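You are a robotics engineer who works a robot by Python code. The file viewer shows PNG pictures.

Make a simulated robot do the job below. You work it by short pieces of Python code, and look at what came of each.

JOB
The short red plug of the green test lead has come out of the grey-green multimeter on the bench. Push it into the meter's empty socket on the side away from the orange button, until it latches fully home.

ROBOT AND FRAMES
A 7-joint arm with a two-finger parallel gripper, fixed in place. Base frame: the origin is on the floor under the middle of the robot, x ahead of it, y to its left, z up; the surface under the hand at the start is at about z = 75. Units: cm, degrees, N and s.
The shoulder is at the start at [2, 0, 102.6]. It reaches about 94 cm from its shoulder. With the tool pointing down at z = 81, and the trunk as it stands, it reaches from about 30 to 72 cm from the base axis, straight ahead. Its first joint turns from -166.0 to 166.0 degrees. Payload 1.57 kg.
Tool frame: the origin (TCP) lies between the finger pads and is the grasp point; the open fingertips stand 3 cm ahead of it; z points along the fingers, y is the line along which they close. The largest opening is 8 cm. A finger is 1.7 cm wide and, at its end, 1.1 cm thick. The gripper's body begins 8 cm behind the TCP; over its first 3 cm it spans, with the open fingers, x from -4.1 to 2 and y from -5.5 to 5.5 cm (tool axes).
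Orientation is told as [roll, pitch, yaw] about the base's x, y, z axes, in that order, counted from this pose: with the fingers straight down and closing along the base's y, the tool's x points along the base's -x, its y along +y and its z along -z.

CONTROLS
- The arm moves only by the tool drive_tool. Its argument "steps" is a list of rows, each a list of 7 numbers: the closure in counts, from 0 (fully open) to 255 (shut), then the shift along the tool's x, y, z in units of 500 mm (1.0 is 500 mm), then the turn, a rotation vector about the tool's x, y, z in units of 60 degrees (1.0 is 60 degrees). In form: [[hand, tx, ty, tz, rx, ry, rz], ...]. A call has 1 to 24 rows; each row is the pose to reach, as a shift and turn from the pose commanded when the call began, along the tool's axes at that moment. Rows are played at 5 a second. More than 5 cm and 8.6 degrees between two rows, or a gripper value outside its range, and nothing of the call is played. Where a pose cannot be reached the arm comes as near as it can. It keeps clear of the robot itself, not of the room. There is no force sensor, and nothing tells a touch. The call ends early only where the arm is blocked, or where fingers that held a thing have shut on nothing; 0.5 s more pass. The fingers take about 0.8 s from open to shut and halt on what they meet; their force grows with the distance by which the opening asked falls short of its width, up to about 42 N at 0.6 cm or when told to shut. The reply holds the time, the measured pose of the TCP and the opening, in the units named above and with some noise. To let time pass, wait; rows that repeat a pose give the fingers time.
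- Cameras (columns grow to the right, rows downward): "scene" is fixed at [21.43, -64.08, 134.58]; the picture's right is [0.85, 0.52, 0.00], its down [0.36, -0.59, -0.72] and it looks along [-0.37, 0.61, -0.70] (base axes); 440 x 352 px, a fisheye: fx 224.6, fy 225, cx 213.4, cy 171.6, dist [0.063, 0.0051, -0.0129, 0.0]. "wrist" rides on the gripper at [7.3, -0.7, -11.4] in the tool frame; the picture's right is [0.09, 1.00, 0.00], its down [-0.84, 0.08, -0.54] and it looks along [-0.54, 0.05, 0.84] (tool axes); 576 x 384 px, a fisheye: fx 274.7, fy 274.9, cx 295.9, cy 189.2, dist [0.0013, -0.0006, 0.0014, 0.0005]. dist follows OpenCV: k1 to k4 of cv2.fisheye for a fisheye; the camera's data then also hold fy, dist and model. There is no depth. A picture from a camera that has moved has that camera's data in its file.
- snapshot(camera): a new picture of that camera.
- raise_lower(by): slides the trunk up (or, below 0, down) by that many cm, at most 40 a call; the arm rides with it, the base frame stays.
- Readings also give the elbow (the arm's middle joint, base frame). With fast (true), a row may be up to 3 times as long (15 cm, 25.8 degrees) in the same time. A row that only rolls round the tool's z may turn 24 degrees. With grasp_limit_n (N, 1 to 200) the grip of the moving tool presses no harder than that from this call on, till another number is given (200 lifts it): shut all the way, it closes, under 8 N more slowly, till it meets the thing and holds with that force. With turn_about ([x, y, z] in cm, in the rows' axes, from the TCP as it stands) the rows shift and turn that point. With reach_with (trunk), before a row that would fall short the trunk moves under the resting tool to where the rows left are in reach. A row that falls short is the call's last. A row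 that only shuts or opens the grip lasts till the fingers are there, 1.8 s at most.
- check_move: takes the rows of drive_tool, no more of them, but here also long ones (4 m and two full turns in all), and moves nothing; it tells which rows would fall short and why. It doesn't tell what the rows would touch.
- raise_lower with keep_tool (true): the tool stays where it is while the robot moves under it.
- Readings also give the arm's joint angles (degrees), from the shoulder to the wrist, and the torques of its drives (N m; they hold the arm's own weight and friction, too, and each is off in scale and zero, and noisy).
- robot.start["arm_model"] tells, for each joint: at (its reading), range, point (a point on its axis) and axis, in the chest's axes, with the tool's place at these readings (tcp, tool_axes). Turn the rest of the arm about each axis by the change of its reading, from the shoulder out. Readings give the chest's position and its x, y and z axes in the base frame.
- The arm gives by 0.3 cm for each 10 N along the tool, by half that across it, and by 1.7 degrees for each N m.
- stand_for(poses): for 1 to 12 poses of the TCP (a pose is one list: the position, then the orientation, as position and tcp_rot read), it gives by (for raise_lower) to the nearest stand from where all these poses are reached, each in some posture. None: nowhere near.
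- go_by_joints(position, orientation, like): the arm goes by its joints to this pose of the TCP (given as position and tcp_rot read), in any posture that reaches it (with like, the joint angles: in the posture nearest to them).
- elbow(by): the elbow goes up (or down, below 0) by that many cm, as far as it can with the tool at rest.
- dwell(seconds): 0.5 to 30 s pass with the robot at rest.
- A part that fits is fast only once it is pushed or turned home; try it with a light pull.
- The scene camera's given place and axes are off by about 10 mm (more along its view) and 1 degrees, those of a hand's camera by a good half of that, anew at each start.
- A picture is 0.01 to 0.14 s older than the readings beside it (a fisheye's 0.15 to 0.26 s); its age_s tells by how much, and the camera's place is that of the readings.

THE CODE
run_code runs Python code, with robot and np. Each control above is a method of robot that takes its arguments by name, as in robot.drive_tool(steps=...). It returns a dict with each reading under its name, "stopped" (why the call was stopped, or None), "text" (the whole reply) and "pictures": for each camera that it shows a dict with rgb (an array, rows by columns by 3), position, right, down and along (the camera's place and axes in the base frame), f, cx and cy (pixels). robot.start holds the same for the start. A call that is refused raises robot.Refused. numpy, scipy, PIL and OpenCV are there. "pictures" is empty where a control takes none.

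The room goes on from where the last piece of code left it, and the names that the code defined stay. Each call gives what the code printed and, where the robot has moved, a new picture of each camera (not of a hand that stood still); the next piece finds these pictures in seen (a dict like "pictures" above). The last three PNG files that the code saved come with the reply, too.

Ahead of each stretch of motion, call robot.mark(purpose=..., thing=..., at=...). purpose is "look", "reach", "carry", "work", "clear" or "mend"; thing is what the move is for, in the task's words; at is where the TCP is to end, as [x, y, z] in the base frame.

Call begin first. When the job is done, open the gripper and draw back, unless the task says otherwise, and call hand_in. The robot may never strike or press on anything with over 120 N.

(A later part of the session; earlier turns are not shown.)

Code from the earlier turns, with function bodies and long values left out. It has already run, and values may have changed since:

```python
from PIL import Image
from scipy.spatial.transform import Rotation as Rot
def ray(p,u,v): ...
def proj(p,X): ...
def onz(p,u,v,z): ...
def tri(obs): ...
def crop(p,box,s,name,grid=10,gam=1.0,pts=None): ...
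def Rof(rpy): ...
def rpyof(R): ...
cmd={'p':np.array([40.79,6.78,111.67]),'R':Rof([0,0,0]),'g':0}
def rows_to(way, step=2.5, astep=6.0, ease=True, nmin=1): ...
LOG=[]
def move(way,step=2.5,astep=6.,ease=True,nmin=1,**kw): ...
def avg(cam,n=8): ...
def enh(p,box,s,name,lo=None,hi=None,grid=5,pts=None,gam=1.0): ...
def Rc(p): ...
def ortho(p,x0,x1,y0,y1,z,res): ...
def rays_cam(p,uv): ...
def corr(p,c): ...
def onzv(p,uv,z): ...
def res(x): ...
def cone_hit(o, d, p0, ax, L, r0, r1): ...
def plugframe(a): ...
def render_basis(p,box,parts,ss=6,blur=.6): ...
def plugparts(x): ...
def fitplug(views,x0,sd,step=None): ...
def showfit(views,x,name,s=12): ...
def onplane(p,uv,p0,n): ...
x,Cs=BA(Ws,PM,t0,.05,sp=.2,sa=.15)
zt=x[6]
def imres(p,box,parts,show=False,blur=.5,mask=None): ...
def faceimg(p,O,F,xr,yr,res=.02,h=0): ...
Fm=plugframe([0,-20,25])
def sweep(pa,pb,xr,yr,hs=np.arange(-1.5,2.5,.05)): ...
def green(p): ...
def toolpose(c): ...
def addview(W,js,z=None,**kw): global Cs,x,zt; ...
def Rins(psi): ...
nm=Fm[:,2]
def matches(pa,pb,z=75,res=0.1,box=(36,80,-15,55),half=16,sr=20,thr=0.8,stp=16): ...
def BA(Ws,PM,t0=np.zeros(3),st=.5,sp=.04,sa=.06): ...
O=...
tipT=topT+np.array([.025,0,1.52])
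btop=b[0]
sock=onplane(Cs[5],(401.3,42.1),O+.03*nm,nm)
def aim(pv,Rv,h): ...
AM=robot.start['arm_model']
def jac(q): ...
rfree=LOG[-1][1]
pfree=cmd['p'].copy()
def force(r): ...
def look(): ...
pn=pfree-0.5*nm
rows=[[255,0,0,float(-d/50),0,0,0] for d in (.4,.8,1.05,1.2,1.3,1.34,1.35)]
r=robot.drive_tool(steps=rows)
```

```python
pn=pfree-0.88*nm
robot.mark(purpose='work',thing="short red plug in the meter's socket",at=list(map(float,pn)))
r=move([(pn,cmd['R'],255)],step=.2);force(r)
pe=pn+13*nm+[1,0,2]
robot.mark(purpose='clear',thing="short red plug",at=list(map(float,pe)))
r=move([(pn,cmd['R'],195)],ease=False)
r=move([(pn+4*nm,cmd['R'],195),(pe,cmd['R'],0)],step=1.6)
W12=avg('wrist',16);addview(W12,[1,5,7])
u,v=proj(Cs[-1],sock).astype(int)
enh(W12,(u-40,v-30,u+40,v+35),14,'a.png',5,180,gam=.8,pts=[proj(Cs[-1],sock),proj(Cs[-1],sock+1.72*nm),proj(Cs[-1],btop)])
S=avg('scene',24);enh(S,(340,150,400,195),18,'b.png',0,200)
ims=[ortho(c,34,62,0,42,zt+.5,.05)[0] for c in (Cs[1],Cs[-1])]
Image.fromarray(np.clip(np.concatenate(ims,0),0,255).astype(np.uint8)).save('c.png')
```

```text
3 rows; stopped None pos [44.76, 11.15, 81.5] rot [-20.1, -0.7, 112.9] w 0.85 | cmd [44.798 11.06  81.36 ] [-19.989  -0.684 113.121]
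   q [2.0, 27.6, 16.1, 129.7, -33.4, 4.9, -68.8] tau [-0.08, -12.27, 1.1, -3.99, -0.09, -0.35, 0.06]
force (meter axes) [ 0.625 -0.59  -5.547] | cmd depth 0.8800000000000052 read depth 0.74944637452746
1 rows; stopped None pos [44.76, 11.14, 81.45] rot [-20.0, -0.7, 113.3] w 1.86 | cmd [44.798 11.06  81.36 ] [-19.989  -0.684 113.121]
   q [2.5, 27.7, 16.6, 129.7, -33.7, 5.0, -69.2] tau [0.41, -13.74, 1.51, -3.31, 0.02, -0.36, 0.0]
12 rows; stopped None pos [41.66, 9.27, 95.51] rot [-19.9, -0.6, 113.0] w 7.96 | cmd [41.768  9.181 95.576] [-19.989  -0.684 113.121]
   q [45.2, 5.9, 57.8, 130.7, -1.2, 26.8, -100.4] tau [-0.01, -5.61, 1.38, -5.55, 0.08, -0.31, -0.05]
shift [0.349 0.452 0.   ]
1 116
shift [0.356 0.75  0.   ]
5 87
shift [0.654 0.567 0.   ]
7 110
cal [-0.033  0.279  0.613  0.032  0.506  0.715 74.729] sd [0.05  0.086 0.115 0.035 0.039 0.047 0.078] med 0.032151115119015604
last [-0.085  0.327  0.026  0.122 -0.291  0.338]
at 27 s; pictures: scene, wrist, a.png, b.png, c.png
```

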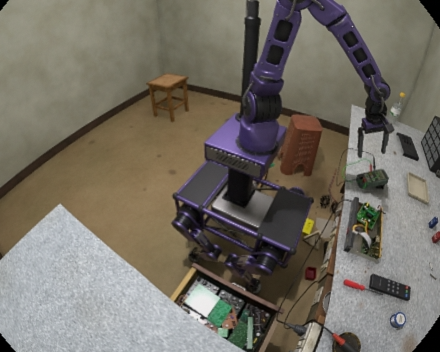

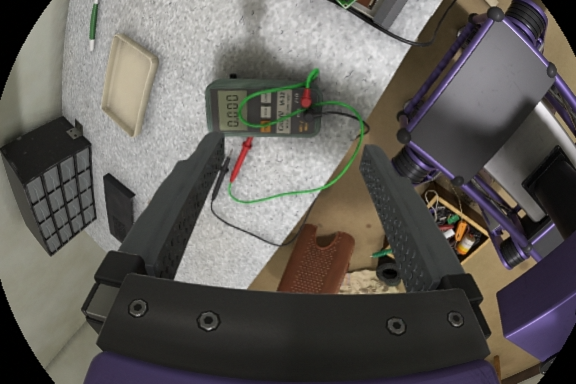

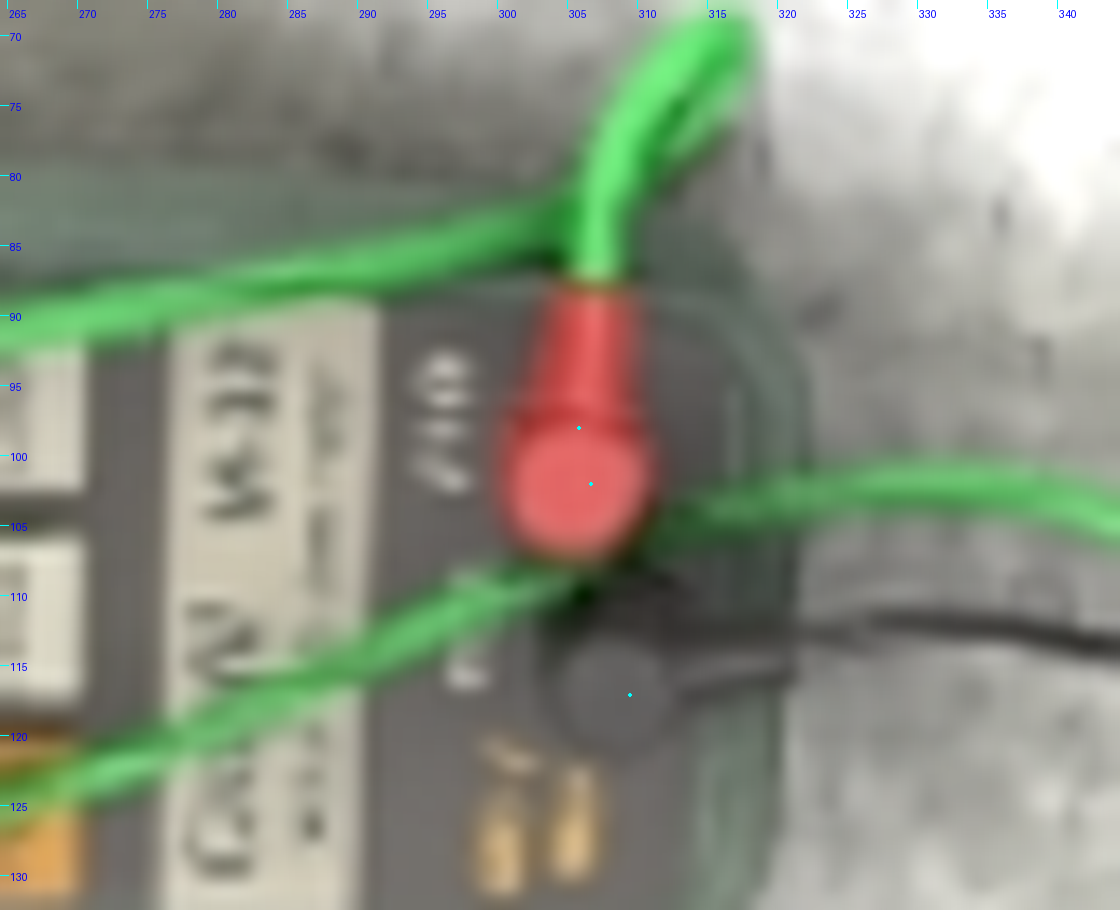

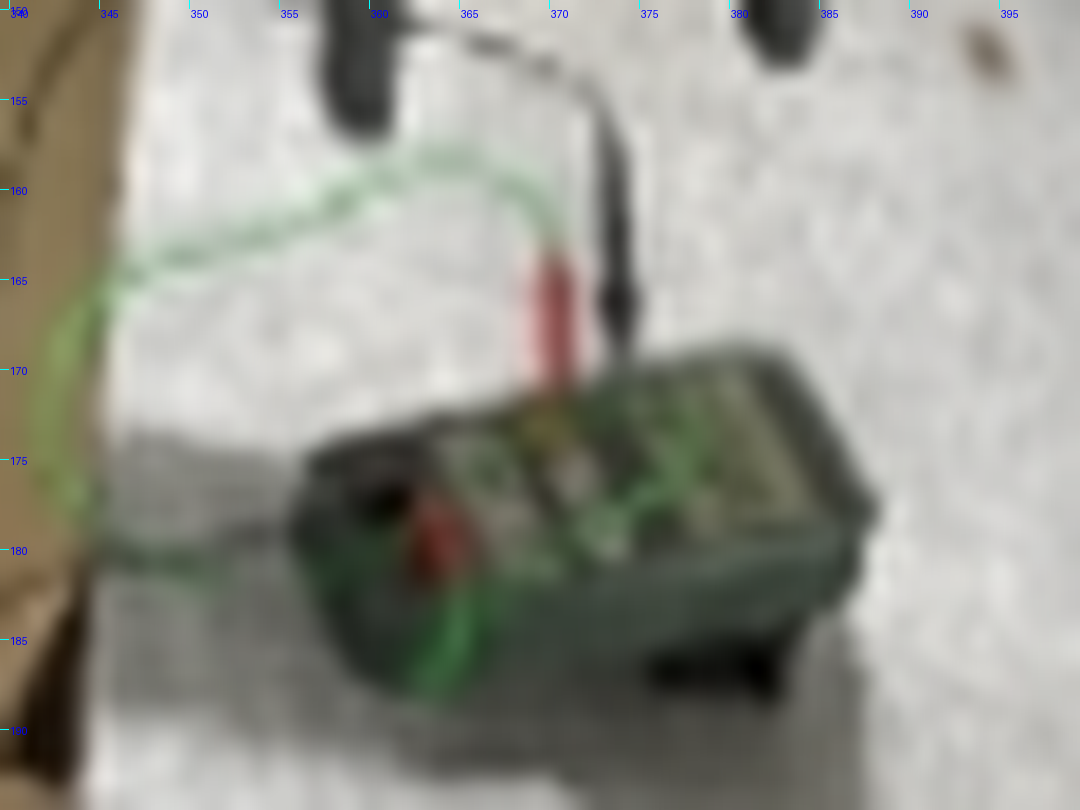

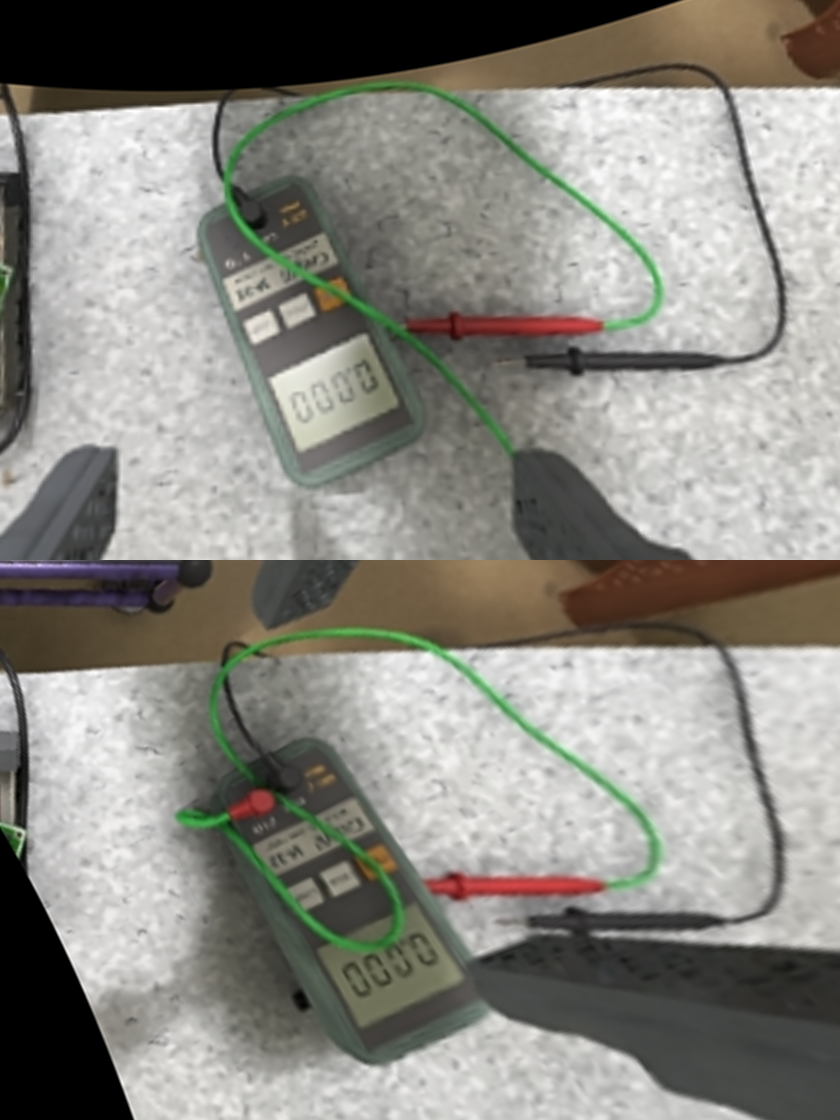

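Request:
hand_in()

```text
Handed in.
```

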